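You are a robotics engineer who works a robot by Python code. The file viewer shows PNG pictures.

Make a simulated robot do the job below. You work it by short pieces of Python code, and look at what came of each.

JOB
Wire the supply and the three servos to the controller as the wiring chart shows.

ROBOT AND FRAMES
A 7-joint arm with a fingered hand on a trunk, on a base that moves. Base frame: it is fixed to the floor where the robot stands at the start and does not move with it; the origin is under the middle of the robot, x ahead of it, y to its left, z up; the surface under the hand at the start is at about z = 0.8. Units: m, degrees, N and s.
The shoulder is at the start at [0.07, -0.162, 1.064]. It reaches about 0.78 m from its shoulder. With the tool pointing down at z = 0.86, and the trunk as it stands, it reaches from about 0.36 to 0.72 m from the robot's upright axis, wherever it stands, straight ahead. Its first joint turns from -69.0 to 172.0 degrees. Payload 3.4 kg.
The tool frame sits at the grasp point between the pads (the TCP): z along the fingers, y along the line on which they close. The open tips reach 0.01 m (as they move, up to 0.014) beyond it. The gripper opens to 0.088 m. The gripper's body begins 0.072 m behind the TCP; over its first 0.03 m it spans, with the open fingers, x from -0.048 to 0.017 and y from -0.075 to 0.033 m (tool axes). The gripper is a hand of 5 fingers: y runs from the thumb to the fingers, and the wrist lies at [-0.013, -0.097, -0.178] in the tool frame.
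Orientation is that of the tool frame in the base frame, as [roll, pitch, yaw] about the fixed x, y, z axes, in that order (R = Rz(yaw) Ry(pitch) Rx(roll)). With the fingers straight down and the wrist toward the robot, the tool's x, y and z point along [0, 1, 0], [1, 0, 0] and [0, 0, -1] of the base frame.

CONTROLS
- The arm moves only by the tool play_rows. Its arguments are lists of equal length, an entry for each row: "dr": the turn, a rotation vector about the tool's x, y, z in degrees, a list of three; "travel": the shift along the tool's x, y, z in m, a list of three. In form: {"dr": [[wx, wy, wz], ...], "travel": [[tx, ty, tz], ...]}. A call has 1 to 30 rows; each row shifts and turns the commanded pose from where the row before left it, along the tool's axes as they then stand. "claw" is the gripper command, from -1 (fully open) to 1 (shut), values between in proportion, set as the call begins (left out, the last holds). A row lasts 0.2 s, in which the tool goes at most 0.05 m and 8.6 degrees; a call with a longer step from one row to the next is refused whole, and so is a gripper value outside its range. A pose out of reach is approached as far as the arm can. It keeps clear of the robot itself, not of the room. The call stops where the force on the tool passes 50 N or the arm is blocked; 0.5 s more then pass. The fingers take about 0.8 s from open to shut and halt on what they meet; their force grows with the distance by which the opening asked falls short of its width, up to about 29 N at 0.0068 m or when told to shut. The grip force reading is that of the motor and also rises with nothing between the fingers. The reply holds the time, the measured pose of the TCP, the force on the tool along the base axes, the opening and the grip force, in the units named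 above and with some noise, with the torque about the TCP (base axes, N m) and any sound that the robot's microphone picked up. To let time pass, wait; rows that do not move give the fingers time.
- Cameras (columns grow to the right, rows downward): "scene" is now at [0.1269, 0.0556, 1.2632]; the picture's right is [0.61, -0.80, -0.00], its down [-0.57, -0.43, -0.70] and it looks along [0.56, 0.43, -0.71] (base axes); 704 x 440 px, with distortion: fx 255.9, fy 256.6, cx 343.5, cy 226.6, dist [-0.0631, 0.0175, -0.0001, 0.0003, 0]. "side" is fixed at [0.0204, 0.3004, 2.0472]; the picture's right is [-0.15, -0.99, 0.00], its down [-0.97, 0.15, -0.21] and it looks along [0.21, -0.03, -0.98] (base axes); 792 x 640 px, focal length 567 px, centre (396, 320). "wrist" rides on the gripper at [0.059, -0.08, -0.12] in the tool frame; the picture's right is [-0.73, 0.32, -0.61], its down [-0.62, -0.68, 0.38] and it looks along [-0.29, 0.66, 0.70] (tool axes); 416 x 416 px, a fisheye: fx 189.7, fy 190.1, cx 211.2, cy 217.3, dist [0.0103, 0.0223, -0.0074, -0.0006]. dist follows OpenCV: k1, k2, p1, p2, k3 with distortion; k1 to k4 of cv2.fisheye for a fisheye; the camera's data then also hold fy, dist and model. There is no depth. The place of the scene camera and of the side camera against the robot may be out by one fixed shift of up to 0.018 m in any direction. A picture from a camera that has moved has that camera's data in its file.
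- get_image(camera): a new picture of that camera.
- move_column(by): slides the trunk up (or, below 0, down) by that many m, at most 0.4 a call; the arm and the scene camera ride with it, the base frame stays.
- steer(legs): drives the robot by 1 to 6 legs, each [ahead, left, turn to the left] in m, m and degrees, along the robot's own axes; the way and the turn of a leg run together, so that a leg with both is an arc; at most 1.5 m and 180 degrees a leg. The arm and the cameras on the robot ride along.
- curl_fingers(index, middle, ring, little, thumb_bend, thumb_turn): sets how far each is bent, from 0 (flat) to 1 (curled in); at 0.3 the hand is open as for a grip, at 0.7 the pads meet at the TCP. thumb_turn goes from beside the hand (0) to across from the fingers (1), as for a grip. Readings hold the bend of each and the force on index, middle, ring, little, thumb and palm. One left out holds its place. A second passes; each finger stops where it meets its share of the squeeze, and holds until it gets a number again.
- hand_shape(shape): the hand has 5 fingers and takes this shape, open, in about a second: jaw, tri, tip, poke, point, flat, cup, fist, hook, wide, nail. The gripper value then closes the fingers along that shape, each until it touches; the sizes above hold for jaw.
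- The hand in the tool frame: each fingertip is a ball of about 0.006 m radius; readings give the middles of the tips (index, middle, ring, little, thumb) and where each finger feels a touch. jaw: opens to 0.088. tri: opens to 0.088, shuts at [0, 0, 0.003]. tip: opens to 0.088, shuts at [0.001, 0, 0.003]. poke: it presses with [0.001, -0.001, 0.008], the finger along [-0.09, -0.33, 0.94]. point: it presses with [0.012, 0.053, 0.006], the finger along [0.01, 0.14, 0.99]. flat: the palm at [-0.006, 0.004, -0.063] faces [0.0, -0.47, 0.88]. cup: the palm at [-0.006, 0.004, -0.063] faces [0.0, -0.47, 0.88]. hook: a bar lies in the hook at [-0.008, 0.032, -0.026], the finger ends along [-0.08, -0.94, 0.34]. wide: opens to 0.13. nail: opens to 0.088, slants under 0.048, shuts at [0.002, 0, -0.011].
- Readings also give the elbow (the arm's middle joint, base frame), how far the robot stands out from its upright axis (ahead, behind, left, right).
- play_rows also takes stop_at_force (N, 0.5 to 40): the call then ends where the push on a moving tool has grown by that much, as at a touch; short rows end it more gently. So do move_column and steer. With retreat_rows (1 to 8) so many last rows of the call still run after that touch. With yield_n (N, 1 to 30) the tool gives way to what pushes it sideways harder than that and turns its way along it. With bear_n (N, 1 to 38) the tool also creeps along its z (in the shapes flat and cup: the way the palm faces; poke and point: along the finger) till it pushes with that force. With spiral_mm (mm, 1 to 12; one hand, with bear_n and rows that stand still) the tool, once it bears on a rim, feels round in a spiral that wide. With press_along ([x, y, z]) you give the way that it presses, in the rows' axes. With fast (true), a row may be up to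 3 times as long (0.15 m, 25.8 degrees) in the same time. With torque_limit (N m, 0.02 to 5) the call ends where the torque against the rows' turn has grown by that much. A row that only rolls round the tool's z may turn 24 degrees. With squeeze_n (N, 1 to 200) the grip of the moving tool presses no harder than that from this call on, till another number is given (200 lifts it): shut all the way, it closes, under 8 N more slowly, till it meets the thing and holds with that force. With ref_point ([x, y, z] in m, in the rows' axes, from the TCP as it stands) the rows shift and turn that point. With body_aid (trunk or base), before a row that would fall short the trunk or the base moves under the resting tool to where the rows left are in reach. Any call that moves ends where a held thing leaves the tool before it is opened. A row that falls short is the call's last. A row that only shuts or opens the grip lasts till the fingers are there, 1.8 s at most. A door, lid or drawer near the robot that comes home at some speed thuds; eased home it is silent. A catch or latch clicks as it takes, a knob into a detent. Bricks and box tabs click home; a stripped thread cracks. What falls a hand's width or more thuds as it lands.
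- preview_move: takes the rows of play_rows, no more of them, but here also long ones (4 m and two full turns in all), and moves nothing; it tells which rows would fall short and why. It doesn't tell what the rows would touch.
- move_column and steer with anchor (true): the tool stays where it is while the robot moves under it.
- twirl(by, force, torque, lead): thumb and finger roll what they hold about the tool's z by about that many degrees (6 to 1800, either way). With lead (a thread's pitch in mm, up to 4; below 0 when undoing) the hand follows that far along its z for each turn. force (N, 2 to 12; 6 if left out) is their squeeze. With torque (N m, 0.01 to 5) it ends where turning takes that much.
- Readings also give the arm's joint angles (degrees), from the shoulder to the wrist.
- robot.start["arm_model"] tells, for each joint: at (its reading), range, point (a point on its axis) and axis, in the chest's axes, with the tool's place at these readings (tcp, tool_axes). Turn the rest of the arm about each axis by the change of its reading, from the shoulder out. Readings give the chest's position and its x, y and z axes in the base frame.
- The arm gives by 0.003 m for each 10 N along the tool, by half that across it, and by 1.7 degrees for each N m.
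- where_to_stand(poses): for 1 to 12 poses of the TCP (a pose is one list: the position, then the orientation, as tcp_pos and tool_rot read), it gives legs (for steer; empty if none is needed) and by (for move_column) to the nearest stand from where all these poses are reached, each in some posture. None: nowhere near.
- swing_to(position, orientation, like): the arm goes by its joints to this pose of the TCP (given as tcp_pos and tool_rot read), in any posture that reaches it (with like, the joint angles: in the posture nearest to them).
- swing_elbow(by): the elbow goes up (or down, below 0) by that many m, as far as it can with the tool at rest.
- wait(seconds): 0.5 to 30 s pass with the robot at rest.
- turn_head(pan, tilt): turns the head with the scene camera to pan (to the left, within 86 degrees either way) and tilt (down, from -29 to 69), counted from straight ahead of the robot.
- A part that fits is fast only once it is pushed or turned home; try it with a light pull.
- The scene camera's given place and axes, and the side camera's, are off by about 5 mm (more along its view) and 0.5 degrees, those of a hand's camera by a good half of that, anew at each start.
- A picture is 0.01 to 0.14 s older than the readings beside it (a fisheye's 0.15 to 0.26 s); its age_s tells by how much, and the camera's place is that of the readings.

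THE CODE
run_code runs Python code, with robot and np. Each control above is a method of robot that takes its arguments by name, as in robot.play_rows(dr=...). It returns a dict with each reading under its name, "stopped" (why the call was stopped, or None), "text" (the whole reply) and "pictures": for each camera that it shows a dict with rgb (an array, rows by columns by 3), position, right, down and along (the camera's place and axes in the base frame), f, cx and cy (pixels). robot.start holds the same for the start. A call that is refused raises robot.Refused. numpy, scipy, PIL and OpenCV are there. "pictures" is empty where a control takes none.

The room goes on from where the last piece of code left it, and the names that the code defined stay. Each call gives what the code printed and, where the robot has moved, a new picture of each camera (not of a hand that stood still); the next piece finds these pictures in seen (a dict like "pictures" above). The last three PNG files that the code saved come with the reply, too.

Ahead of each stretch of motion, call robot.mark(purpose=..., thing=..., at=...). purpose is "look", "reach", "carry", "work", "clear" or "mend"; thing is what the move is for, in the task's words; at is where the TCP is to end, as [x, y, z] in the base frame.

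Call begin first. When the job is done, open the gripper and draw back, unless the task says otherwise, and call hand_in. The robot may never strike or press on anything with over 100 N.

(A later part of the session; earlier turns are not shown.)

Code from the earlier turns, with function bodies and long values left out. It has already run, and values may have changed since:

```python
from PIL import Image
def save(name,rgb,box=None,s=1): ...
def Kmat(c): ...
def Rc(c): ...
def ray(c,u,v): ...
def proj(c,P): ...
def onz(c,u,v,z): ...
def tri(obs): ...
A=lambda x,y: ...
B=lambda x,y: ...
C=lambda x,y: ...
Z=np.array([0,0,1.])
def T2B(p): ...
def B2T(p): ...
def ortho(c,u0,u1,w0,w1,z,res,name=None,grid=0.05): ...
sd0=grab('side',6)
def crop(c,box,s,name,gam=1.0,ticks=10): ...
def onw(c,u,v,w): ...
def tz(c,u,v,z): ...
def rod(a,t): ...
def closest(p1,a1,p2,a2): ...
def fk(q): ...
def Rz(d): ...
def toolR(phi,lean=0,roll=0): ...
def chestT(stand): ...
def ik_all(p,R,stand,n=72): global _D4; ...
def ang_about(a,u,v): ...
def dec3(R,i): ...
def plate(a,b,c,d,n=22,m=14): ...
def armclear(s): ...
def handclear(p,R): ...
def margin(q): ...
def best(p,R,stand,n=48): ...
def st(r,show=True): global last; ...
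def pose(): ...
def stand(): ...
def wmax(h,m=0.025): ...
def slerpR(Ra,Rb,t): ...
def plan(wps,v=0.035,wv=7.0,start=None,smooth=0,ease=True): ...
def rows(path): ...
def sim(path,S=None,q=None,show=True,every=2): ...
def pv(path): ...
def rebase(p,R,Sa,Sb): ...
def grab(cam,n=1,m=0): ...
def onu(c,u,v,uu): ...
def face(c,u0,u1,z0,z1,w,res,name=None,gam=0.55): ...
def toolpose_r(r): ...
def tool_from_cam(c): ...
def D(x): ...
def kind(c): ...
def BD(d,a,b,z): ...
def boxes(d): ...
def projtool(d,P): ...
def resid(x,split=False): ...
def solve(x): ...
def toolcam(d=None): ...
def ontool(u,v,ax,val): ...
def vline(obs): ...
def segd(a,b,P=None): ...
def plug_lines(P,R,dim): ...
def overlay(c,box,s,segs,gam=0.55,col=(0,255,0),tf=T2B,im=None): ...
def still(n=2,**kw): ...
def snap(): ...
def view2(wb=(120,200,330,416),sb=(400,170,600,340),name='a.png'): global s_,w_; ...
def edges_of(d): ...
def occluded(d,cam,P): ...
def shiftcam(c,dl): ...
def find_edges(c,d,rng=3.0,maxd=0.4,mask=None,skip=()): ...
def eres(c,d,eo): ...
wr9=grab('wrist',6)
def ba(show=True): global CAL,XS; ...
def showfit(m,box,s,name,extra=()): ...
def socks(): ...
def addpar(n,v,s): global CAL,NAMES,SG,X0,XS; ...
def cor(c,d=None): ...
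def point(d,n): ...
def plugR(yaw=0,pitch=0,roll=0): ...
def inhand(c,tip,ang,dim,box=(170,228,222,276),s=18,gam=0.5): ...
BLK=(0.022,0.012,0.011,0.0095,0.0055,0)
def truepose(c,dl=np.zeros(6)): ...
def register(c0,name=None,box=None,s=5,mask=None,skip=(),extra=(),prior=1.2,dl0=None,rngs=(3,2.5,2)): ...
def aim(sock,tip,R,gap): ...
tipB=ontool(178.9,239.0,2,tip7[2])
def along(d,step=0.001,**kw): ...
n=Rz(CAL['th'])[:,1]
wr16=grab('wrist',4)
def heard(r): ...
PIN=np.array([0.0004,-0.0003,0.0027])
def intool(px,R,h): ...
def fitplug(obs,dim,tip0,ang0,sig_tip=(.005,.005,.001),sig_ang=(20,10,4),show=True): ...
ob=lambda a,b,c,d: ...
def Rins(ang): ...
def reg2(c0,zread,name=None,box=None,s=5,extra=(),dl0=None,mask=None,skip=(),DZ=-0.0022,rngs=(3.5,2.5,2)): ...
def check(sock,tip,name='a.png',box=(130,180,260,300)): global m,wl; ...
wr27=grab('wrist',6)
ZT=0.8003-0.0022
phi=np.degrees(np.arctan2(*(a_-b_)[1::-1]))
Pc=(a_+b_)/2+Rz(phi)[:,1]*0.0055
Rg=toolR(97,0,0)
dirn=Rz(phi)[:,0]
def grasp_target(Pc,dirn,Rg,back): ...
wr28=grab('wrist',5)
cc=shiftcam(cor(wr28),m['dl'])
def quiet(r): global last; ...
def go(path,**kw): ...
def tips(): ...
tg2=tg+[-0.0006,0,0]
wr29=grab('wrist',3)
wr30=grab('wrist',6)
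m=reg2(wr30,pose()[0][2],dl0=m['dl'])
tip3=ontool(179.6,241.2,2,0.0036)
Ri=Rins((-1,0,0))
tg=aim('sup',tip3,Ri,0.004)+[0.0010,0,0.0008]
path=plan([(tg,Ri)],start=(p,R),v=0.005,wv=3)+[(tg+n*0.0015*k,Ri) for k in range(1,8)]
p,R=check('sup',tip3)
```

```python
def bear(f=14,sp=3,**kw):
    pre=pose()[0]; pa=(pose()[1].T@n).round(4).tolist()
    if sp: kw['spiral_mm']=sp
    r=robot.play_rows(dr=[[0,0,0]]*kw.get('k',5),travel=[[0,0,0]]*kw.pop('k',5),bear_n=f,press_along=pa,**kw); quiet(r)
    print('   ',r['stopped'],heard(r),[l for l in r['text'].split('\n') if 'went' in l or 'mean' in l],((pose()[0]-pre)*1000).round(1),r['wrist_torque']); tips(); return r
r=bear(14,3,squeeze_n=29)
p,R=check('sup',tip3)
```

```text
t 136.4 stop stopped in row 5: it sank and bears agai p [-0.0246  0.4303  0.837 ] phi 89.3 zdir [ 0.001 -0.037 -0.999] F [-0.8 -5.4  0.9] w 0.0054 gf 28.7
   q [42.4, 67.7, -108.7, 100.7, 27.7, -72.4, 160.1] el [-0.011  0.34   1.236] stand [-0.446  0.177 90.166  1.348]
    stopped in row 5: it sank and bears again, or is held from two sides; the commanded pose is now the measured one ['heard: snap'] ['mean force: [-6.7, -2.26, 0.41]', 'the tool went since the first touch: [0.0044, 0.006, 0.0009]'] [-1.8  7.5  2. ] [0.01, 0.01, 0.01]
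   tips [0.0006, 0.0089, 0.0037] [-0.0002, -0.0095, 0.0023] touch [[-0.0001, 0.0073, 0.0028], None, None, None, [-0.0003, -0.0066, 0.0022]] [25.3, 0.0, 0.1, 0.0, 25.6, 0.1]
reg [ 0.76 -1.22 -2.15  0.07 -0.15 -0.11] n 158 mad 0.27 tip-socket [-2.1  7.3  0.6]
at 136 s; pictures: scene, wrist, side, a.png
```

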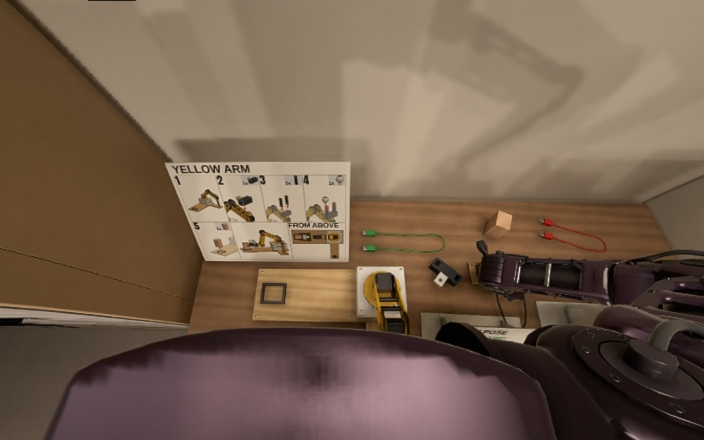

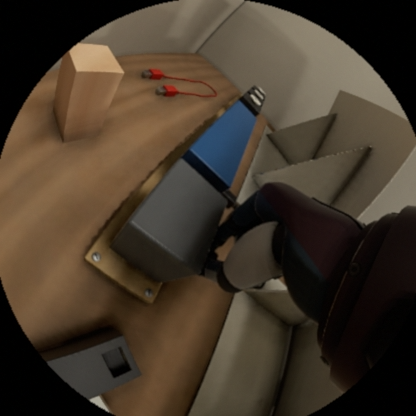

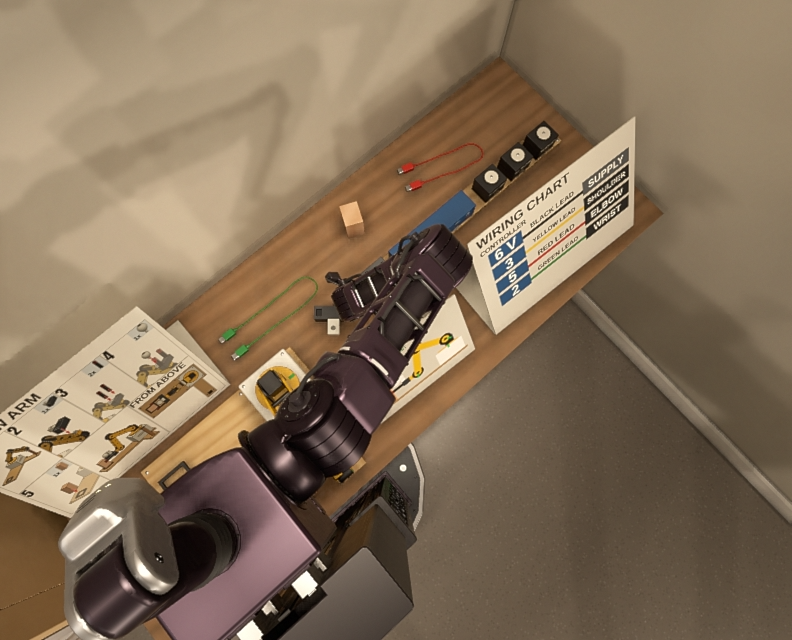

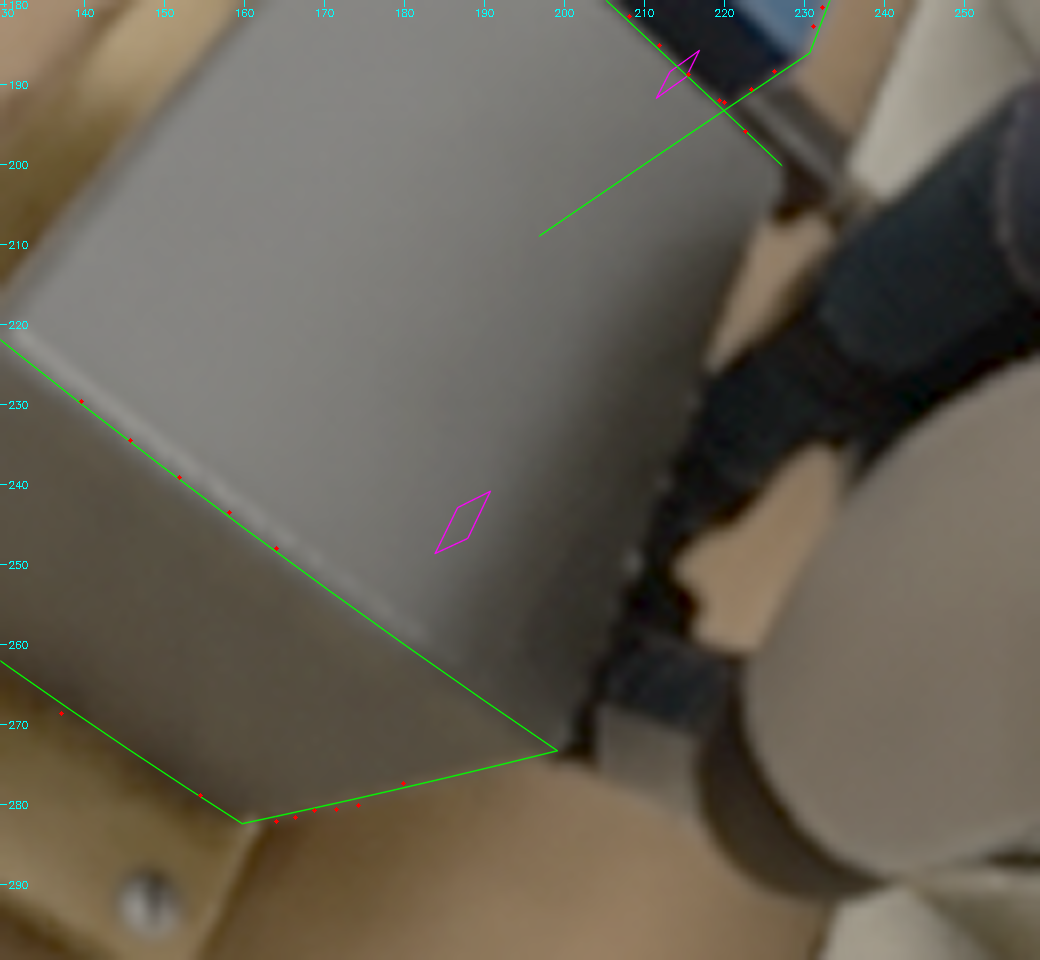

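```python
cs=cor(sd0)
for nme,a,b in [('g1',(232.8,330),(219,341.3)),('g2',(246,346.6),(232,357.8)),('y1',(227.5,538.3),(242,524.5)),('y2',(242.7,556.2),(257,542.4)),('red1',(413,165.3),(397.8,171.7)),('red2',(421.3,182.6),(405.7,188.6))]:
    print(nme,tz(cs,*a,0.808),tz(cs,*b,0.806))
def clen(pts): return np.linalg.norm(np.diff(np.array([tz(cs,*q,0.803) for q in pts]),axis=0),axis=1).sum()
print('yellow',clen([(227,539),(200,565),(176,587),(169,599),(172,609),(181,612),(192,607),(215,584),(242,557)]),'green',clen([(233,330),(270,302),(300,278),(308,276),(316,281),(318,289),(312,299),(280,323),(246,346)]),'red',clen([(413,165),(455,149),(470,143),(479,146),(482,154),(477,161),(455,171),(421,183)]))
print('partition',tz(cs,70,517,0.8),tz(cs,155,636,0.8))
def selfclear(s,S):
    cp,cR=chestT(S); out=1
    for a,b,rad in [(s['el'],s['wr'],0.045),(s['sh']*0.4+s['el']*0.6,s['el'],0.05)]:
        P=(np.linspace(a,b,12)-cp)@cR
        for lo,hi in [((-0.06,-0.09,-0.08),(0.10,0.09,0.09)),((-0.18,-0.13,-1),(-0.06,0.13,0.15)),((-0.05,-0.06,0.09),(0.17,0.06,0.3))]:
            out=min(out,np.linalg.norm(np.maximum(np.maximum(np.array(lo)-P,P-np.array(hi)),0),axis=1).min()-rad)
    return out
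for S in [(-0.45,0.18,90,1.35),(-0.55,0.18,90,1.35),(-0.55,0.18,90,1.44),(-0.55,0.05,90,1.35),(-0.45,0.1,120,1.35),(-0.55,0.1,120,1.35),(-0.55,0.1,120,1.44),(-0.5,0.03,150,1.4)]:
    SS=ik_all(np.array((-0.607,0.258,0.81)),toolR(3),S,24); print(S)
    for s in SS:
        if margin(s['q'])>4 and selfclear(s,S)>0 and armclear(s)>0: print('    ',s['q'].round(),s['el'].round(2),round(armclear(s),3),round(selfclear(s,S),3),round(margin(s['q'])))
Image.fromarray(np.hstack([crop(wr9,(100,98,145,138),14,None,0.6,5),crop(wr16,(108,68,153,108),14,None,0.6,5)])).save('a.png')
```

```text
g1 [-0.3456  0.5976  0.808 ] [-0.3846  0.5981  0.806 ]
g2 [-0.3465  0.5487  0.808 ] [-0.3855  0.5498  0.806 ]
y1 [-0.6231  0.2563  0.808 ] [-0.5844  0.2581  0.806 ]
y2 [-0.6209  0.208   0.808 ] [-0.5827  0.2098  0.806 ]
red1 [0.2225 0.633  0.808 ] [0.1849 0.645  0.806 ]
red2 [0.2079 0.5868 0.808 ] [0.1706 0.6002 0.806 ]
yellow 0.359964440300024 green 0.4568301350171341 red 0.3634099012279538
partition [-0.8485  0.5074  0.8   ] [-0.8495  0.2049  0.8   ]
(-0.45, 0.18, 90, 1.35)
     [  37.  -16. -121.   69.  -96.   62.   88.] [-0.4   0.41  1.11] 0.048 0.043 7
     [  37.  -16. -121.   69.   84.  -62.  -92.] [-0.4   0.41  1.11] 0.048 0.043 7
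     [  30.  -13. -110.   69. -107.   71.   86.] [-0.38  0.39  1.09] 0.014 0.044 10
     [  30.  -13. -110.   69.   73.  -71.  -94.] [-0.38  0.39  1.09] 0.014 0.044 10
(-0.55, 0.18, 90, 1.35)
     [  50.   -6. -137.   90.  -94.   45.   97.] [-0.44  0.47  1.14] 0.112 0.068 10
     [  50.   -6. -137.   90.   86.  -45.  -83.] [-0.44  0.47  1.14] 0.112 0.068 10
     [  43.    0. -126.   90. -103.   57.   95.] [-0.41  0.45  1.11] 0.074 0.072 21
     [  43.    0. -126.   90.   77.  -57.  -85.] [-0.41  0.45  1.11] 0.074 0.072 21
     [  34.    5. -114.   90. -111.   68.   91.] [-0.39  0.41  1.09] 0.03 0.075 13
     [  34.    5. -114.   90.   69.  -68.  -89.] [-0.39  0.41  1.09] 0.03 0.075 13
(-0.55, 0.18, 90, 1.44)
     [  34.   -7. -133.   61.  -89.   47.   74.] [-0.45  0.4   1.18] 0.11 0.055 14
     [  34.   -7. -133.   61.   91.  -47. -106.] [-0.45  0.4   1.18] 0.11 0.055 14
     [  29.   -3. -121.   61. -101.   56.   73.] [-0.43  0.38  1.16] 0.082 0.059 20
     [  29.   -3. -121.   61.   79.  -56. -107.] [-0.43  0.38  1.16] 0.082 0.059 20
     [  22.   -0. -108.   61. -112.   64.   70.] [-0.42  0.36  1.15] 0.056 0.062 17
     [  22.   -0. -108.   61.   68.  -64. -110.] [-0.42  0.36  1.15] 0.056 0.062 17
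     [  15.    1.  -94.   61. -123.   71.   66.] [-0.41  0.33  1.14] 0.038 0.065 10
     [  15.    1.  -94.   61.   57.  -71. -114.] [-0.41  0.33  1.14] 0.038 0.065 10
(-0.55, 0.05, 90, 1.35)
     [  58.   -5. -133.   74.  -70.   53.   67.] [-0.44  0.37  1.17] 0.086 0.079 14
     [  58.   -5. -133.   74.  110.  -53. -113.] [-0.44  0.37  1.17] 0.086 0.079 14
     [  52.   -0. -121.   74.  -83.   62.   70.] [-0.42  0.35  1.15] 0.049 0.079 19
     [  52.   -0. -121.   74.   97.  -62. -110.] [-0.42  0.35  1.15] 0.049 0.079 19
     [  44.    3. -108.   74.  -94.   72.   70.] [-0.4   0.33  1.12] 0.015 0.078 9
     [  44.    3. -108.   74.   86.  -72. -110.] [-0.4   0.33  1.12] 0.015 0.078 9
(-0.45, 0.1, 120, 1.35)
     [  61.    2. -135.   81.  -66.   32.   86.] [-0.48  0.46  1.18] 0.144 0.093 12
     [  61.    2. -135.   81.  114.  -32.  -94.] [-0.48  0.46  1.18] 0.144 0.093 12
     [  53.    8. -122.   81.  -81.   43.   91.] [-0.45  0.46  1.15] 0.117 0.094 25
     [  53.    8. -122.   81.   99.  -43.  -89.] [-0.45  0.46  1.15] 0.117 0.094 25
     [  45.   12. -109.   81.  -92.   53.   92.] [-0.42  0.44  1.13] 0.084 0.094 28
     [  45.   12. -109.   81.   88.  -53.  -88.] [-0.42  0.44  1.13] 0.084 0.094 28
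     [  36.   14.  -94.   81. -102.   63.   90.] [-0.4   0.42  1.1 ] 0.045 0.092 18
     [ 36.  14. -94.  81.  78. -63. -90.] [-0.4   0.42  1.1 ] 0.045 0.092 18
     [  27.   13.  -80.   81. -112.   73.   87.] [-0.38  0.39  1.08] 0.005 0.088 8
     [ 27.  13. -80.  81.  68. -73. -93.] [-0.38  0.39  1.08] 0.005 0.088 8
(-0.55, 0.1, 120, 1.35)
     [  60.   17. -139.   98.  -88.   27.   98.] [-0.51  0.49  1.18] 0.146 0.115 8
     [  60.   17. -139.   98.   92.  -27.  -82.] [-0.51  0.49  1.18] 0.146 0.115 8
     [  51.   24. -125.   98.  -96.   39.   98.] [-0.47  0.48  1.16] 0.133 0.119 22
     [  51.   24. -125.   98.   84.  -39.  -82.] [-0.47  0.48  1.16] 0.133 0.119 22
     [  41.   28. -110.   98. -103.   51.   95.] [-0.43  0.46  1.13] 0.096 0.121 30
     [  41.   28. -110.   98.   77.  -51.  -85.] [-0.43  0.46  1.13] 0.096 0.121 30
     [  29.   30.  -93.   98. -110.   62.   91.] [-0.4   0.42  1.11] 0.053 0.121 19
     [ 29.  30. -93.  98.  70. -62. -89.] [-0.4   0.42  1.11] 0.053 0.121 19
     [  18.   29.  -76.   98. -117.   74.   86.] [-0.38  0.38  1.08] 0.007 0.118 7
     [ 18.  29. -76.  98.  63. -74. -94.] [-0.38  0.38  1.08] 0.007 0.118 7
(-0.55, 0.1, 120, 1.44)
     [  46.   11. -137.   70.  -66.   28.   69.] [-0.52  0.44  1.21] 0.164 0.093 10
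     [  46.   11. -137.   70.  114.  -28. -111.] [-0.52  0.44  1.21] 0.164 0.093 10
     [  40.   16. -123.   70.  -82.   37.   73.] [-0.48  0.43  1.2 ] 0.142 0.098 24
     [  40.   16. -123.   70.   98.  -37. -107.] [-0.48  0.43  1.2 ] 0.142 0.098 24
     [  32.   19. -108.   70.  -94.   46.   74.] [-0.46  0.41  1.18] 0.116 0.101 35
     [  32.   19. -108.   70.   86.  -46. -106.] [-0.46  0.41  1.18] 0.116 0.101 35
     [  24.   21.  -92.   70. -104.   55.   72.] [-0.43  0.39  1.17] 0.086 0.102 26
     [  24.   21.  -92.   70.   76.  -55. -108.] [-0.43  0.39  1.17] 0.086 0.102 26
     [  15.   20.  -77.   70. -114.   64.   69.] [-0.42  0.35  1.15] 0.057 0.101 17
     [  15.   20.  -77.   70.   66.  -64. -111.] [-0.42  0.35  1.15] 0.057 0.101 17
     [   8.   17.  -61.   70. -124.   72.   64.] [-0.41  0.32  1.14] 0.039 0.098 9
     [   8.   17.  -61.   70.   56.  -72. -116.] [-0.41  0.32  1.14] 0.039 0.098 9
(-0.5, 0.03, 150, 1.4)
     [  -6.   31.  -32.   84. -116.   73.   69.] [-0.4   0.33  1.13] 0.021 0.123 8
     [  -6.   31.  -32.   84.   64.  -73. -111.] [-0.4   0.33  1.13] 0.021 0.123 8
     [ 54. -19. 140.  84. 110.  66. -32.] [-0.72  0.25  1.21] 0.179 0.065 4
     [ 54. -19. 140.  84. -70. -66. 148.] [-0.72  0.25  1.21] 0.179 0.065 4
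     [  48.   40. -127.   84.  -57.   21.   64.] [-0.54  0.45  1.22] 0.178 0.145 20
     [  48.   40. -127.   84.  123.  -21. -116.] [-0.54  0.45  1.22] 0.178 0.145 20
     [  37.   44. -108.   84.  -76.   31.   74.] [-0.5   0.44  1.2 ] 0.156 0.148 39
     [  37.   44. -108.   84.  104.  -31. -106.] [-0.5   0.44  1.2 ] 0.156 0.148 39
     [ 24.  45. -87.  84. -88.  42.  76.] [-0.47  0.43  1.18] 0.127 0.148 39
     [  24.   45.  -87.   84.   92.  -42. -103.] [-0.47  0.43  1.18] 0.127 0.148 39
     [ 11.  43. -66.  84. -98.  52.  76.] [-0.44  0.4   1.16] 0.093 0.145 29
     [  11.   43.  -66.   84.   82.  -52. -104.] [-0.44  0.4   1.16] 0.093 0.145 29
     [   1.   38.  -48.   84. -107.   63.   73.] [-0.41  0.37  1.15] 0.053 0.139 18
     [   1.   38.  -48.   84.   73.  -63. -107.] [-0.41  0.37  1.15] 0.053 0.139 18
at 136 s; pictures: a.png
```

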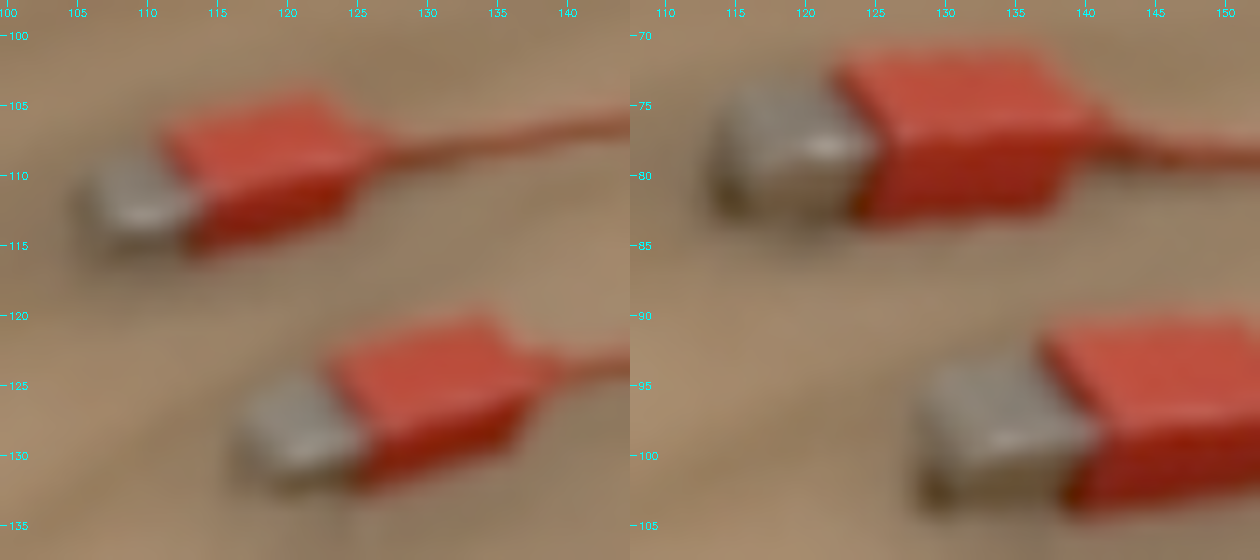

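```python
for nme,uv in [('idx tip',(211.3,239.8)),('idx DIP',(220,231.5)),('idx PIP',(236,215)),('th tip',(195.5,276.5)),('th IP',(199,279)),('th MP',(226,285))]: print(nme,ontool(*uv,0,0.0),ontool(*uv,0,0.003))
crop(wr27,(180,195,260,300),9,'a.png',0.5,5)
p,R=pose()
pA=plan([(p+[0,-0.005,0.03],R),((-0.05,0.46,0.94),toolR(105,0,0)),((-0.16,0.50,1.06),toolR(180,0,0))],v=0.04,wv=8,smooth=8); q=sim(pA); print(len(pA))
S2=(-0.55,0.16,90,1.44); st_=rebase(*pA[-1],stand(),S2); print(st_[0])
pB=plan([((-0.45,0.47,1.15),toolR(235)),((-0.58,0.36,1.06),toolR(295)),((-0.61,0.24,0.92),toolR(350)),((-0.608,0.209,0.84),toolR(3))],start=st_,v=0.04,wv=8,smooth=10); q=sim(pB,S2,q); print(len(pB))
```

```text
idx tip [0.     0.0175 0.0029] [ 0.003   0.0128 -0.0032]
idx DIP [ 0.      0.0231 -0.0064] [ 0.003   0.0181 -0.0121]
idx PIP [ 0.      0.0346 -0.0224] [ 0.003   0.029  -0.0272]
th tip [ 0.     -0.0198  0.0035] [ 0.003  -0.0227 -0.0026]
th IP [ 0.     -0.0232 -0.0035] [ 0.003  -0.0259 -0.0092]
th MP [ 0.     -0.0331 -0.0372] [ 0.003  -0.0353 -0.0413]
0 [-0.025  0.428  0.855] err 0.000 [  44.   71. -108.  104.   28.  -74.  159.] el [-0.    0.33  1.25] arm 0.059 hand 0.046
2 [-0.044  0.452  0.923] err 0.000 [  50.   79. -107.  120.   23.  -79.  149.] el [0.01 0.31 1.29] arm 0.104 hand 0.075
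4 [-0.067  0.466  0.958] err 0.000 [  54.   83. -107.  129.   17.  -79.  137.] el [0.02 0.29 1.3 ] arm 0.129 hand 0.093
6 [-0.089  0.474  0.982] err 0.000 [  55.   87. -107.  134.   12.  -75.  125.] el [0.02 0.28 1.32] arm 0.147 hand 0.109
8 [-0.111  0.482  1.006] err 0.000 [  57.   91. -105.  139.   10.  -68.  111.] el [0.02 0.26 1.33] arm 0.168 hand 0.127
10 [-0.133  0.49   1.03 ] err 0.000 [  59.   94. -103.  142.   13.  -60.   96.] el [0.02 0.25 1.34] arm 0.189 hand 0.148
12 [-0.155  0.498  1.054] err 0.000 [ 61.  97. -98. 144.  21. -52.  78.] el [0.02 0.24 1.35] arm 0.209 hand 0.160
13 [-0.16  0.5   1.06] err 0.000 [ 62.  97. -96. 144.  24. -50.  73.] el [0.02 0.24 1.35] arm 0.214 hand 0.163
15
[-0.2631  0.4818  1.1523]
0 [-0.276  0.481  1.152] err 0.002 [  66.   96. -100.  144.   25.  -49.   70.] el [-0.08  0.22  1.44] arm 0.240 hand 0.186
2 [-0.329  0.478  1.151] err 0.012 [  84.   90. -118.  144.   30.  -45.   58.] el [-0.08  0.25  1.43] arm 0.236 hand 0.179
4 [-0.381  0.474  1.151] err 0.015 [  83.   81. -117.  144.   33.  -43.   49.] el [-0.09  0.3   1.42] arm 0.237 hand 0.179
6 [-0.433  0.47   1.15 ] err 0.010 [  78.   70. -111.  144.   38.  -44.   41.] el [-0.11  0.35  1.4 ] arm 0.242 hand 0.183
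8 [-0.473  0.45   1.134] err 0.003 [  74.   62. -110.  144.   39.  -43.   31.] el [-0.13  0.39  1.38] arm 0.228 hand 0.174
10 [-0.507  0.422  1.111] err 0.000 [  73.   53. -115.  142.   39.  -41.   22.] el [-0.16  0.42  1.37] arm 0.208 hand 0.165
12 [-0.541  0.393  1.087] err 0.000 [  72.   42. -119.  138.   41.  -38.   13.] el [-0.2   0.46  1.35] arm 0.194 hand 0.149
14 [-0.573  0.365  1.063] err 0.000 [  73.   29. -125.  132.   46.  -34.    4.] el [-0.26  0.49  1.34] arm 0.188 hand 0.139
16 [-0.587  0.332  1.027] err 0.000 [  73.   17. -132.  125.   50.  -28.   -7.] el [-0.32  0.51  1.33] arm 0.170 hand 0.120
18 [-0.595  0.298  0.988] err 0.000 [  72.    4. -141.  116.   57.  -21.  -18.] el [-0.39  0.52  1.33] arm 0.164 hand 0.109
20 [-0.604  0.264  0.948] err 0.000 [  68.   -8. -147.  106.   75.  -19.  -43.] el [-0.45  0.5   1.3 ] arm 0.170 hand 0.118
22 [-0.609  0.23   0.894] err 0.000 [  55.  -12. -147.   91.   89.  -29.  -72.] el [-0.47  0.46  1.25] arm 0.160 hand 0.144
24 [-0.608  0.209  0.84 ] err 0.000 [  42.  -13. -147.   74.   94.  -37.  -92.] el [-0.47  0.41  1.2 ] arm 0.134 hand 0.155
26
at 136 s; pictures: a.png
```

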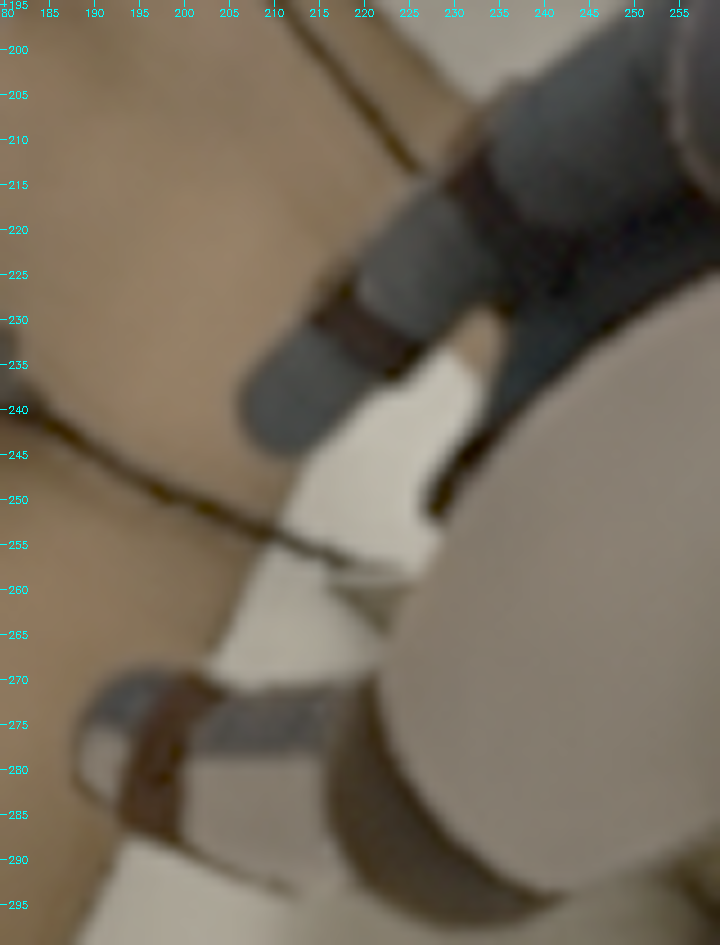

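```python
pA=plan([(p+[0,-0.005,0.03],R),((-0.03,0.46,0.93),toolR(105,0,0)),((-0.08,0.55,1.0),toolR(180,0,0))],v=0.04,wv=8,smooth=8); q=sim(pA,every=3); print(len(pA))
S2=(-0.55,0.16,90,1.348); st_=rebase(*pA[-1],stand(),S2); print(st_[0])
pB=plan([((-0.36,0.55,1.01),toolR(205)),((-0.53,0.50,0.99),toolR(250)),((-0.60,0.37,0.93),toolR(305)),((-0.61,0.235,0.89),toolR(352)),((-0.608,0.209,0.835),toolR(3))],start=st_,v=0.04,wv=8,smooth=10); q=sim(pB,S2,q); print(len(pB))
def tipclear(path):
    out=[]
    for p_,R_ in path: out.append(min(segd(p_+R_@np.array(a),p_+R_@np.array(b))-rr for a,b,rr in [((0,.018,.003),(0,.035,-.025),.008),((0,-.02,.003),(0,-.035,-.04),.01),((-.005,.02,-.03),(-.04,.015,-.035),.012)]))
    return np.round(out,3)
print(tipclear(pB))
```

```text
0 [-0.025  0.428  0.857] err 0.000 [  44.   71. -108.  105.   28.  -74.  159.] el [-0.    0.33  1.25] arm 0.059 hand 0.046
3 [-0.035  0.468  0.937] err 0.000 [  52.   83. -107.  120.   18.  -73.  139.] el [0.02 0.3  1.3 ] arm 0.116 hand 0.089
6 [-0.051  0.497  0.959] err 0.000 [  55.   87. -107.  123.   11.  -61.  119.] el [0.02 0.28 1.32] arm 0.135 hand 0.114
9 [-0.067  0.526  0.981] err 0.000 [  58.   91. -104.  122.   12.  -44.   95.] el [0.02 0.26 1.33] arm 0.161 hand 0.145
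12 [-0.08  0.55  1.  ] err 0.000 [  61.   92. -100.  118.   28.  -29.   65.] el [0.02 0.26 1.33] arm 0.171 hand 0.151
14
[-0.183   0.5316  1.0003]
0 [-0.202  0.534  1.001] err 0.000 [  61.   90. -100.  120.   28.  -31.   64.] el [-0.08  0.25  1.33] arm 0.167 hand 0.121
2 [-0.279  0.542  1.006] err 0.000 [ 62.  83. -99. 126.  27. -37.  61.] el [-0.09  0.28  1.31] arm 0.148 hand 0.112
4 [-0.356  0.547  1.009] err 0.000 [ 63.  73. -99. 129.  28. -43.  56.] el [-0.1   0.33  1.29] arm 0.146 hand 0.081
6 [-0.419  0.533  1.003] err 0.000 [  65.   65. -102.  130.   30.  -42.   47.] el [-0.12  0.37  1.28] arm 0.143 hand 0.060
8 [-0.478  0.515  0.996] err 0.000 [  67.   55. -106.  129.   34.  -41.   38.] el [-0.15  0.41  1.27] arm 0.141 hand 0.069
10 [-0.529  0.495  0.987] err 0.000 [  70.   45. -110.  127.   40.  -38.   28.] el [-0.19  0.45  1.26] arm 0.144 hand 0.081
12 [-0.552  0.46   0.971] err 0.000 [  73.   39. -117.  125.   44.  -32.   16.] el [-0.22  0.47  1.26] arm 0.135 hand 0.098
14 [-0.571  0.423  0.955] err 0.000 [  75.   30. -125.  123.   49.  -27.    6.] el [-0.25  0.49  1.26] arm 0.130 hand 0.091
16 [-0.591  0.387  0.938] err 0.000 [  78.   19. -132.  120.   55.  -22.   -4.] el [-0.31  0.52  1.27] arm 0.134 hand 0.094
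18 [-0.602  0.346  0.923] err 0.000 [  79.    7. -140.  117.   60.  -17.  -13.] el [-0.37  0.53  1.27] arm 0.142 hand 0.100
20 [-0.605  0.302  0.91 ] err 0.000 [  80.   -6. -146.  116.   63.  -13.  -19.] el [-0.44  0.53  1.27] arm 0.153 hand 0.110
22 [-0.608  0.257  0.897] err 0.000 [  75.  -13. -146.  113.   77.  -19.  -40.] el [-0.48  0.51  1.25] arm 0.164 hand 0.130
24 [-0.609  0.217  0.852] err 0.000 [  62.  -16. -146.  103.   85.  -30.  -63.] el [-0.49  0.48  1.19] arm 0.154 hand 0.156
25 [-0.608  0.209  0.835] err 0.000 [  58.  -16. -147.   99.   86.  -34.  -69.] el [-0.49  0.46  1.17] arm 0.144 hand 0.153
27
[0.142 0.128 0.102 0.085 0.08  0.065 0.052 0.054 0.055 0.059 0.064 0.072 0.083 0.096 0.109 0.123 0.138 0.153 0.164 0.175 0.178 0.183 0.191 0.201 0.21  0.219
 0.224]
at 136 s; pictures: none, as the robot has not moved
```

```python
import inspect
st(last)
view2()
sd=robot.get_image(camera='side')['pictures']['side']
ortho(cor(sd),-0.9,0.65,0.1,0.78,0.802,0.0011,'b.png')
print(last['text'])
print(n, Z)
```

```text
t 136.4 stop stopped in row 5: it sank and bears again, or is held from two sides; the commanded pose is now the measured one p [-0.0246  0.4303  0.837 ] phi 89.3 zdir [ 0.001 -0.037 -0.999] F [-0.8 -5.4  0.9] w 0.0054 gf 28.7
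   q [42.4, 67.7, -108.7, 100.7, 27.7, -72.4, 160.1] el [-0.011  0.34   1.236] stand [-0.446  0.177 90.166  1.348]
clock: 136.4
tcp_pos: [0.3506, 0.2507, 0.837]
tool_rot: [179.9, 2.1, 31.6]
wrist_force: [-5.0, -2.2, 0.9]
mean force: [-6.7, -2.26, 0.41]
wrist_torque: [0.01, 0.01, 0.01]
width: 0.0054
finger_force: 28.7
shape: tip
bend: [0.66, 1.0, 1.0, 1.0, 0.65, 1.0]
finger forces: [25.3, 0.0, 0.1, 0.0, 25.6, 0.1]
fingertips: [[0.0006, 0.0089, 0.0037], [-0.0066, -0.0021, -0.0491], [-0.0216, -0.005, -0.0544], [-0.0313, -0.0039, -0.0606], [-0.0002, -0.0095, 0.0023]]
touch: [[-0.0001, 0.0073, 0.0028], -, -, -, [-0.0003, -0.0066, 0.0022]]
joint angles: [42.4, 67.7, -108.7, 100.7, 27.7, -72.4, 160.1]
elbow: [0.2814, 0.1906, 1.2356]
joints allow a turn about the tool's z of: [40.0, -100.0]
the tool went since the first touch: [0.0044, 0.006, 0.0009]
trunk travel left (down, up): [-0.833, 0.107]
robot x, y, heading: [-0.0904, 0.4697, 32.4]
stands out: [0.335, 0.261, 0.261, 0.507]
chest position: [-0.0884, 0.4717, 1.3477]
chest axes: [[0.8437, 0.5368, 0.0009], [-0.5368, 0.8437, 0.0021], [0.0004, -0.0023, 1.0]]
head pan, tilt: [0.0, 65.9]
heard: snap
stopped in row 5: it sank and bears again, or is held from two sides; the commanded pose is now the measured one
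[-0.009  1.     0.   ] [0. 0. 1.]
at 136 s; pictures: a.png, b.png
```

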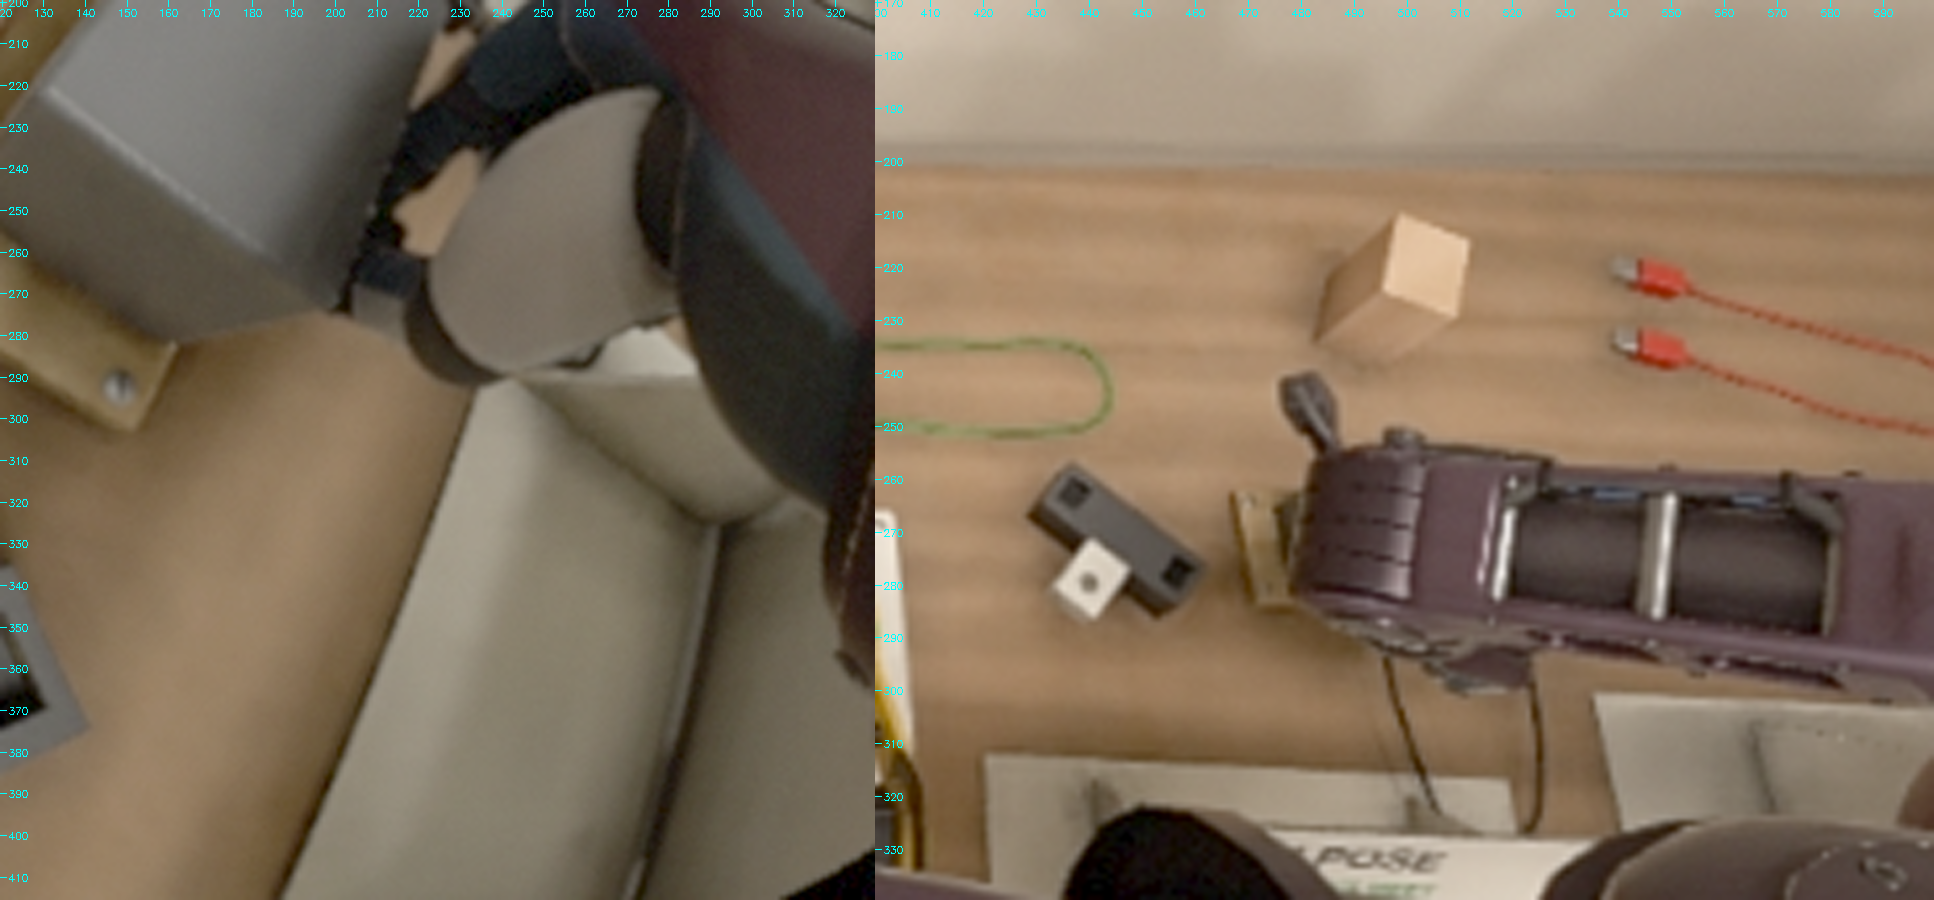

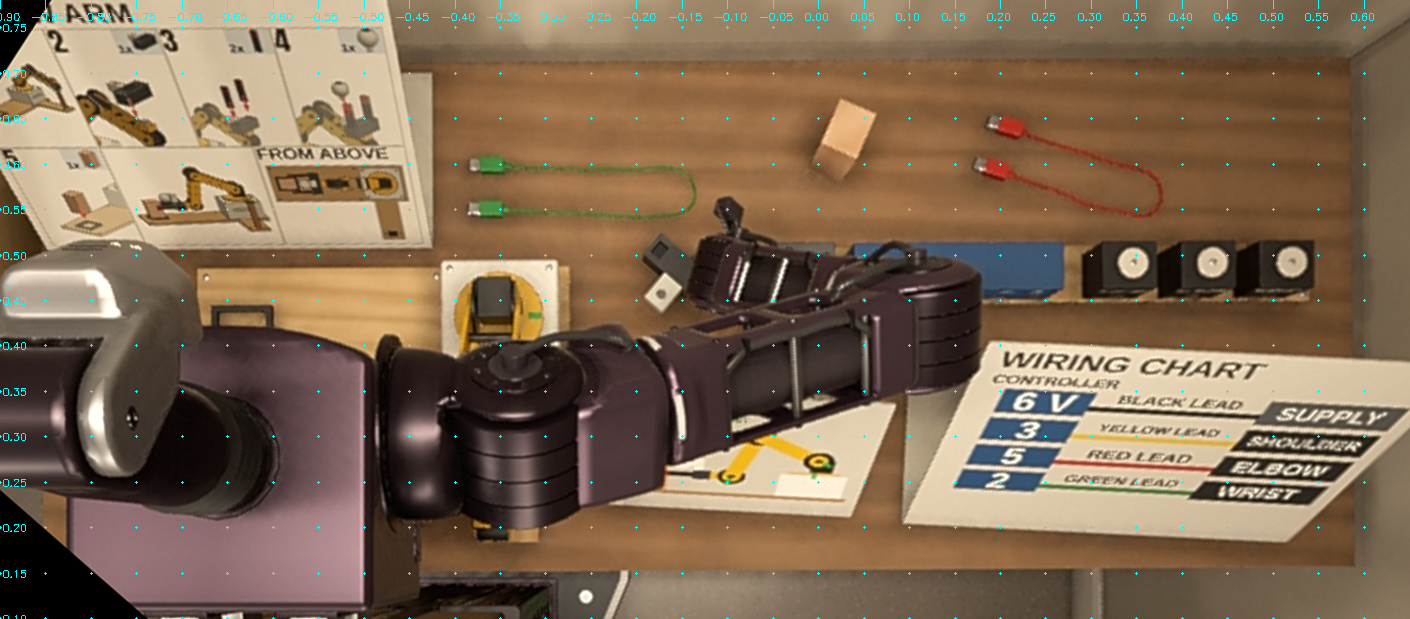

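```python
robot.mark(purpose='clear',thing='black lead, plug in SUPPLY',at=T2B(pose()[0]+[0,-0.005,0.03]).tolist())
r=along(-0.003,0.0015)
st(r); print(r.get('mean force')); tips()
```

```text
t 137.0 stop  p [-0.0252  0.4297  0.8381] phi 89.5 zdir [ 0.003 -0.035 -0.999] F [-0.7 -1.6 -0.3] w 0.0054 gf 29.3
   q [42.2, 67.9, -108.7, 101.0, 27.2, -72.3, 160.5] el [-0.009  0.336  1.237] stand [-0.445  0.179 90.158  1.346]
t 137.0 stop None p [-0.0252  0.4297  0.8381] phi 89.5 zdir [ 0.003 -0.035 -0.999] F [-0.7 -1.6 -0.3] w 0.0054 gf 29.3
   q [42.2, 67.9, -108.7, 101.0, 27.2, -72.3, 160.5] el [-0.009  0.336  1.237] stand [-0.445  0.179 90.158  1.346]
None
   tips [0.0006, 0.0089, 0.0037] [0.0012, -0.0104, 0.0017] touch [[0.0012, 0.0073, 0.0025], None, None, None, [0.0011, -0.0071, 0.0018]] [25.3, 0.0, 0.0, 0.1, 25.8, 0.0]
at 137 s; pictures: scene, wrist, side
```

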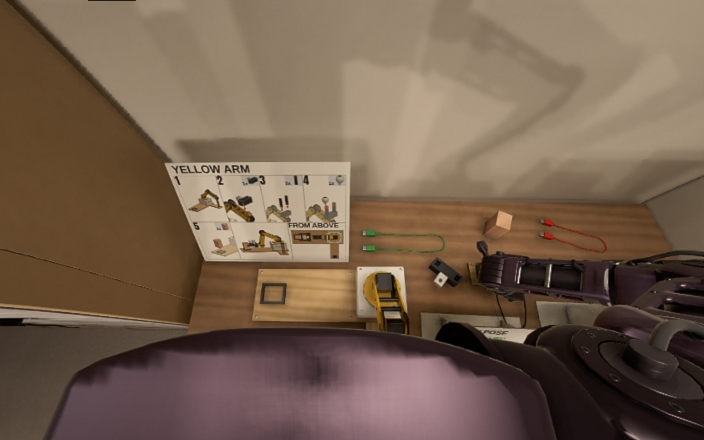

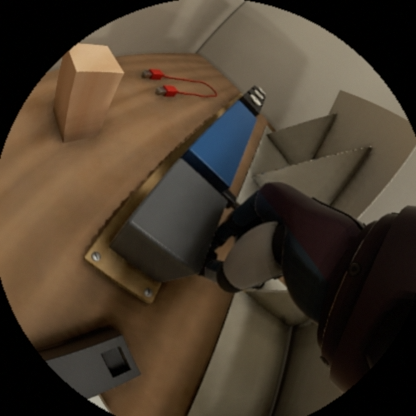

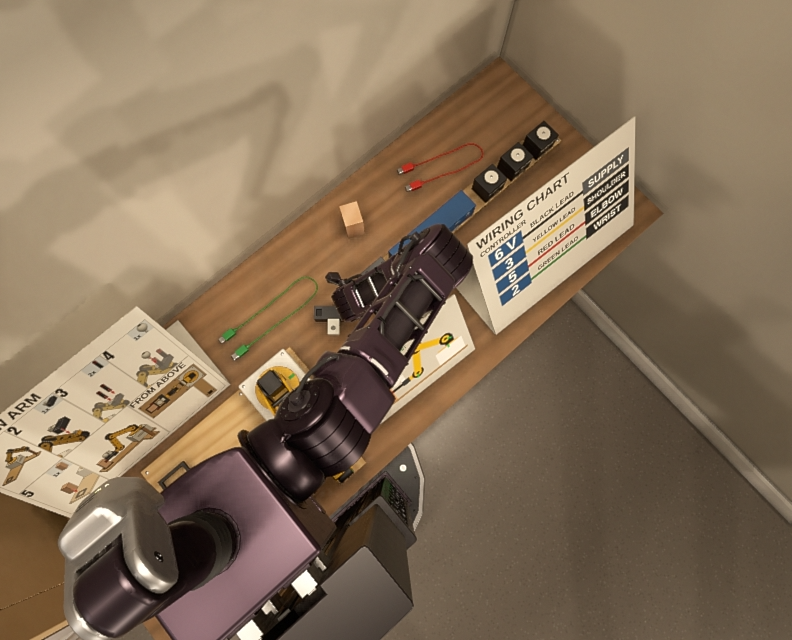

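```python
r=still(1,claw=0.42)
p,R=pose()
pA=plan([(p+[0,-0.005,0.03],R),((-0.03,0.46,0.93),toolR(105)),((-0.08,0.55,1.0),toolR(180))],v=0.04,wv=8,smooth=8)
print(len(pA)); sim(pA,every=3); pv(pA)
print(tipclear(pA))
```

```text
t 138.3 stop None p [-0.0253  0.4299  0.8379] phi 89.5 zdir [ 0.001 -0.035 -0.999] F [ 0.1 -0.8 -0.6] w 0.0264 gf 0.1
   q [42.2, 67.9, -108.7, 101.0, 27.2, -72.3, 160.4] el [-0.012  0.338  1.235] stand [-0.445  0.179 90.146  1.346]
14
0 [-0.025  0.428  0.858] err 0.000 [  44.   71. -108.  106.   27.  -74.  159.] el [-0.    0.33  1.25] arm 0.059 hand 0.045
3 [-0.035  0.469  0.937] err 0.000 [  52.   83. -107.  121.   18.  -73.  139.] el [0.02 0.3  1.3 ] arm 0.116 hand 0.090
6 [-0.051  0.497  0.959] err 0.000 [  55.   87. -107.  124.   11.  -61.  119.] el [0.02 0.28 1.32] arm 0.135 hand 0.114
9 [-0.067  0.526  0.981] err 0.000 [  58.   91. -104.  122.   12.  -44.   95.] el [0.02 0.26 1.33] arm 0.161 hand 0.145
12 [-0.08  0.55  1.  ] err 0.000 [  60.   92. -100.  118.   28.  -30.   65.] el [0.02 0.26 1.33] arm 0.170 hand 0.151
every row is in reach
fingertips at the last pose, as now bent (base frame): [[0.438, 0.372, 0.995], [0.422, 0.354, 1.04], [0.429, 0.341, 1.047], [0.432, 0.332, 1.053], [0.405, 0.351, 0.997]]
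[0.054 0.058 0.082 0.091 0.104 0.118 0.129 0.135 0.143 0.151 0.16  0.159 0.149 0.144]
at 138 s; pictures: scene, wrist, side
```

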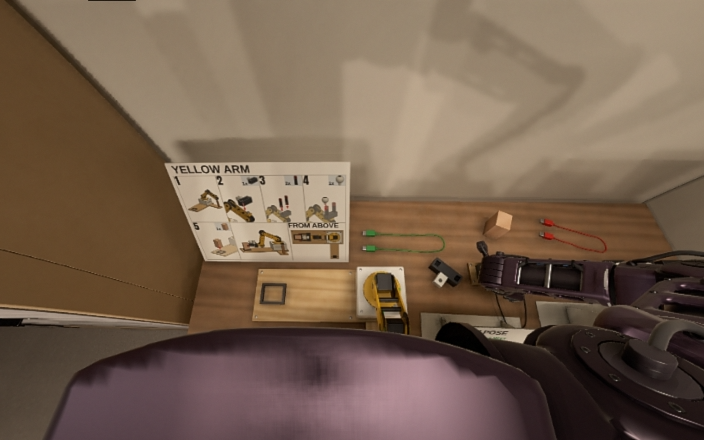

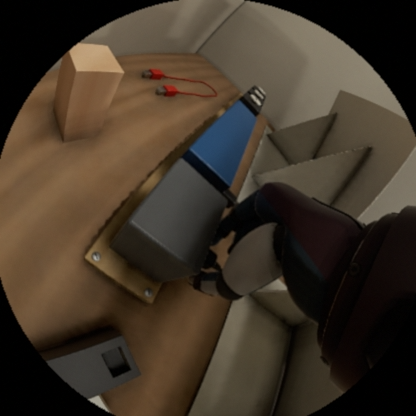

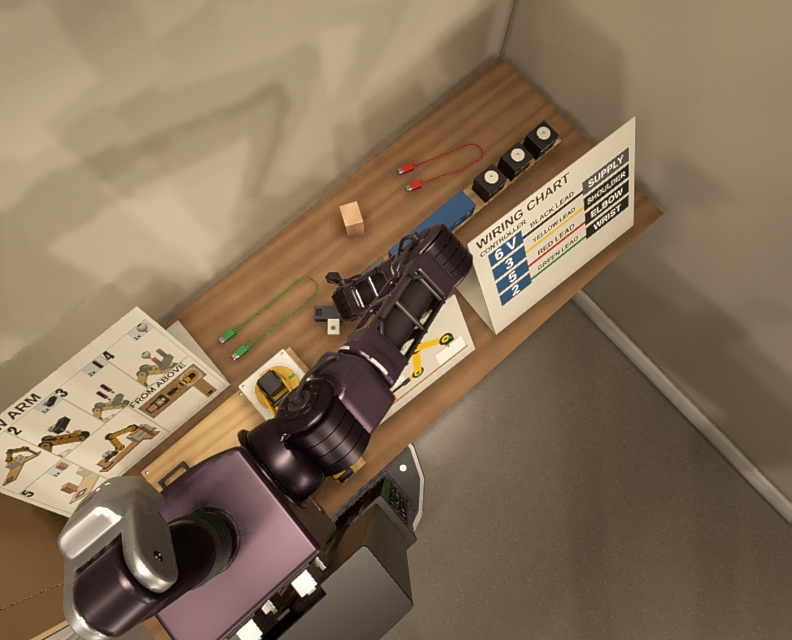

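```python
robot.mark(purpose='clear',thing='black lead, plug in SUPPLY',at=T2B([-0.08,0.55,1.0]).tolist())
r=go(pA); st(r)
view2((150,200,400,416),(430,200,620,340))
```

```text
t 141.6 stop  p [-0.0812  0.55    0.9987] phi 179.7 zdir [ 0.003 -0.005 -1.   ] F [0.4 0.  0.1] w 0.0265 gf 0.0
   q [54.9, 91.6, -94.4, 118.8, 27.7, -30.8, 65.5] el [0.025 0.264 1.334] stand [-0.445  0.179 90.146  1.346]
t 141.6 stop None p [-0.0812  0.55    0.9987] phi 179.7 zdir [ 0.003 -0.005 -1.   ] F [0.4 0.  0.1] w 0.0265 gf 0.0
   q [54.9, 91.6, -94.4, 118.8, 27.7, -30.8, 65.5] el [0.025 0.264 1.334] stand [-0.445  0.179 90.146  1.346]
at 142 s; pictures: scene, wrist, side
```

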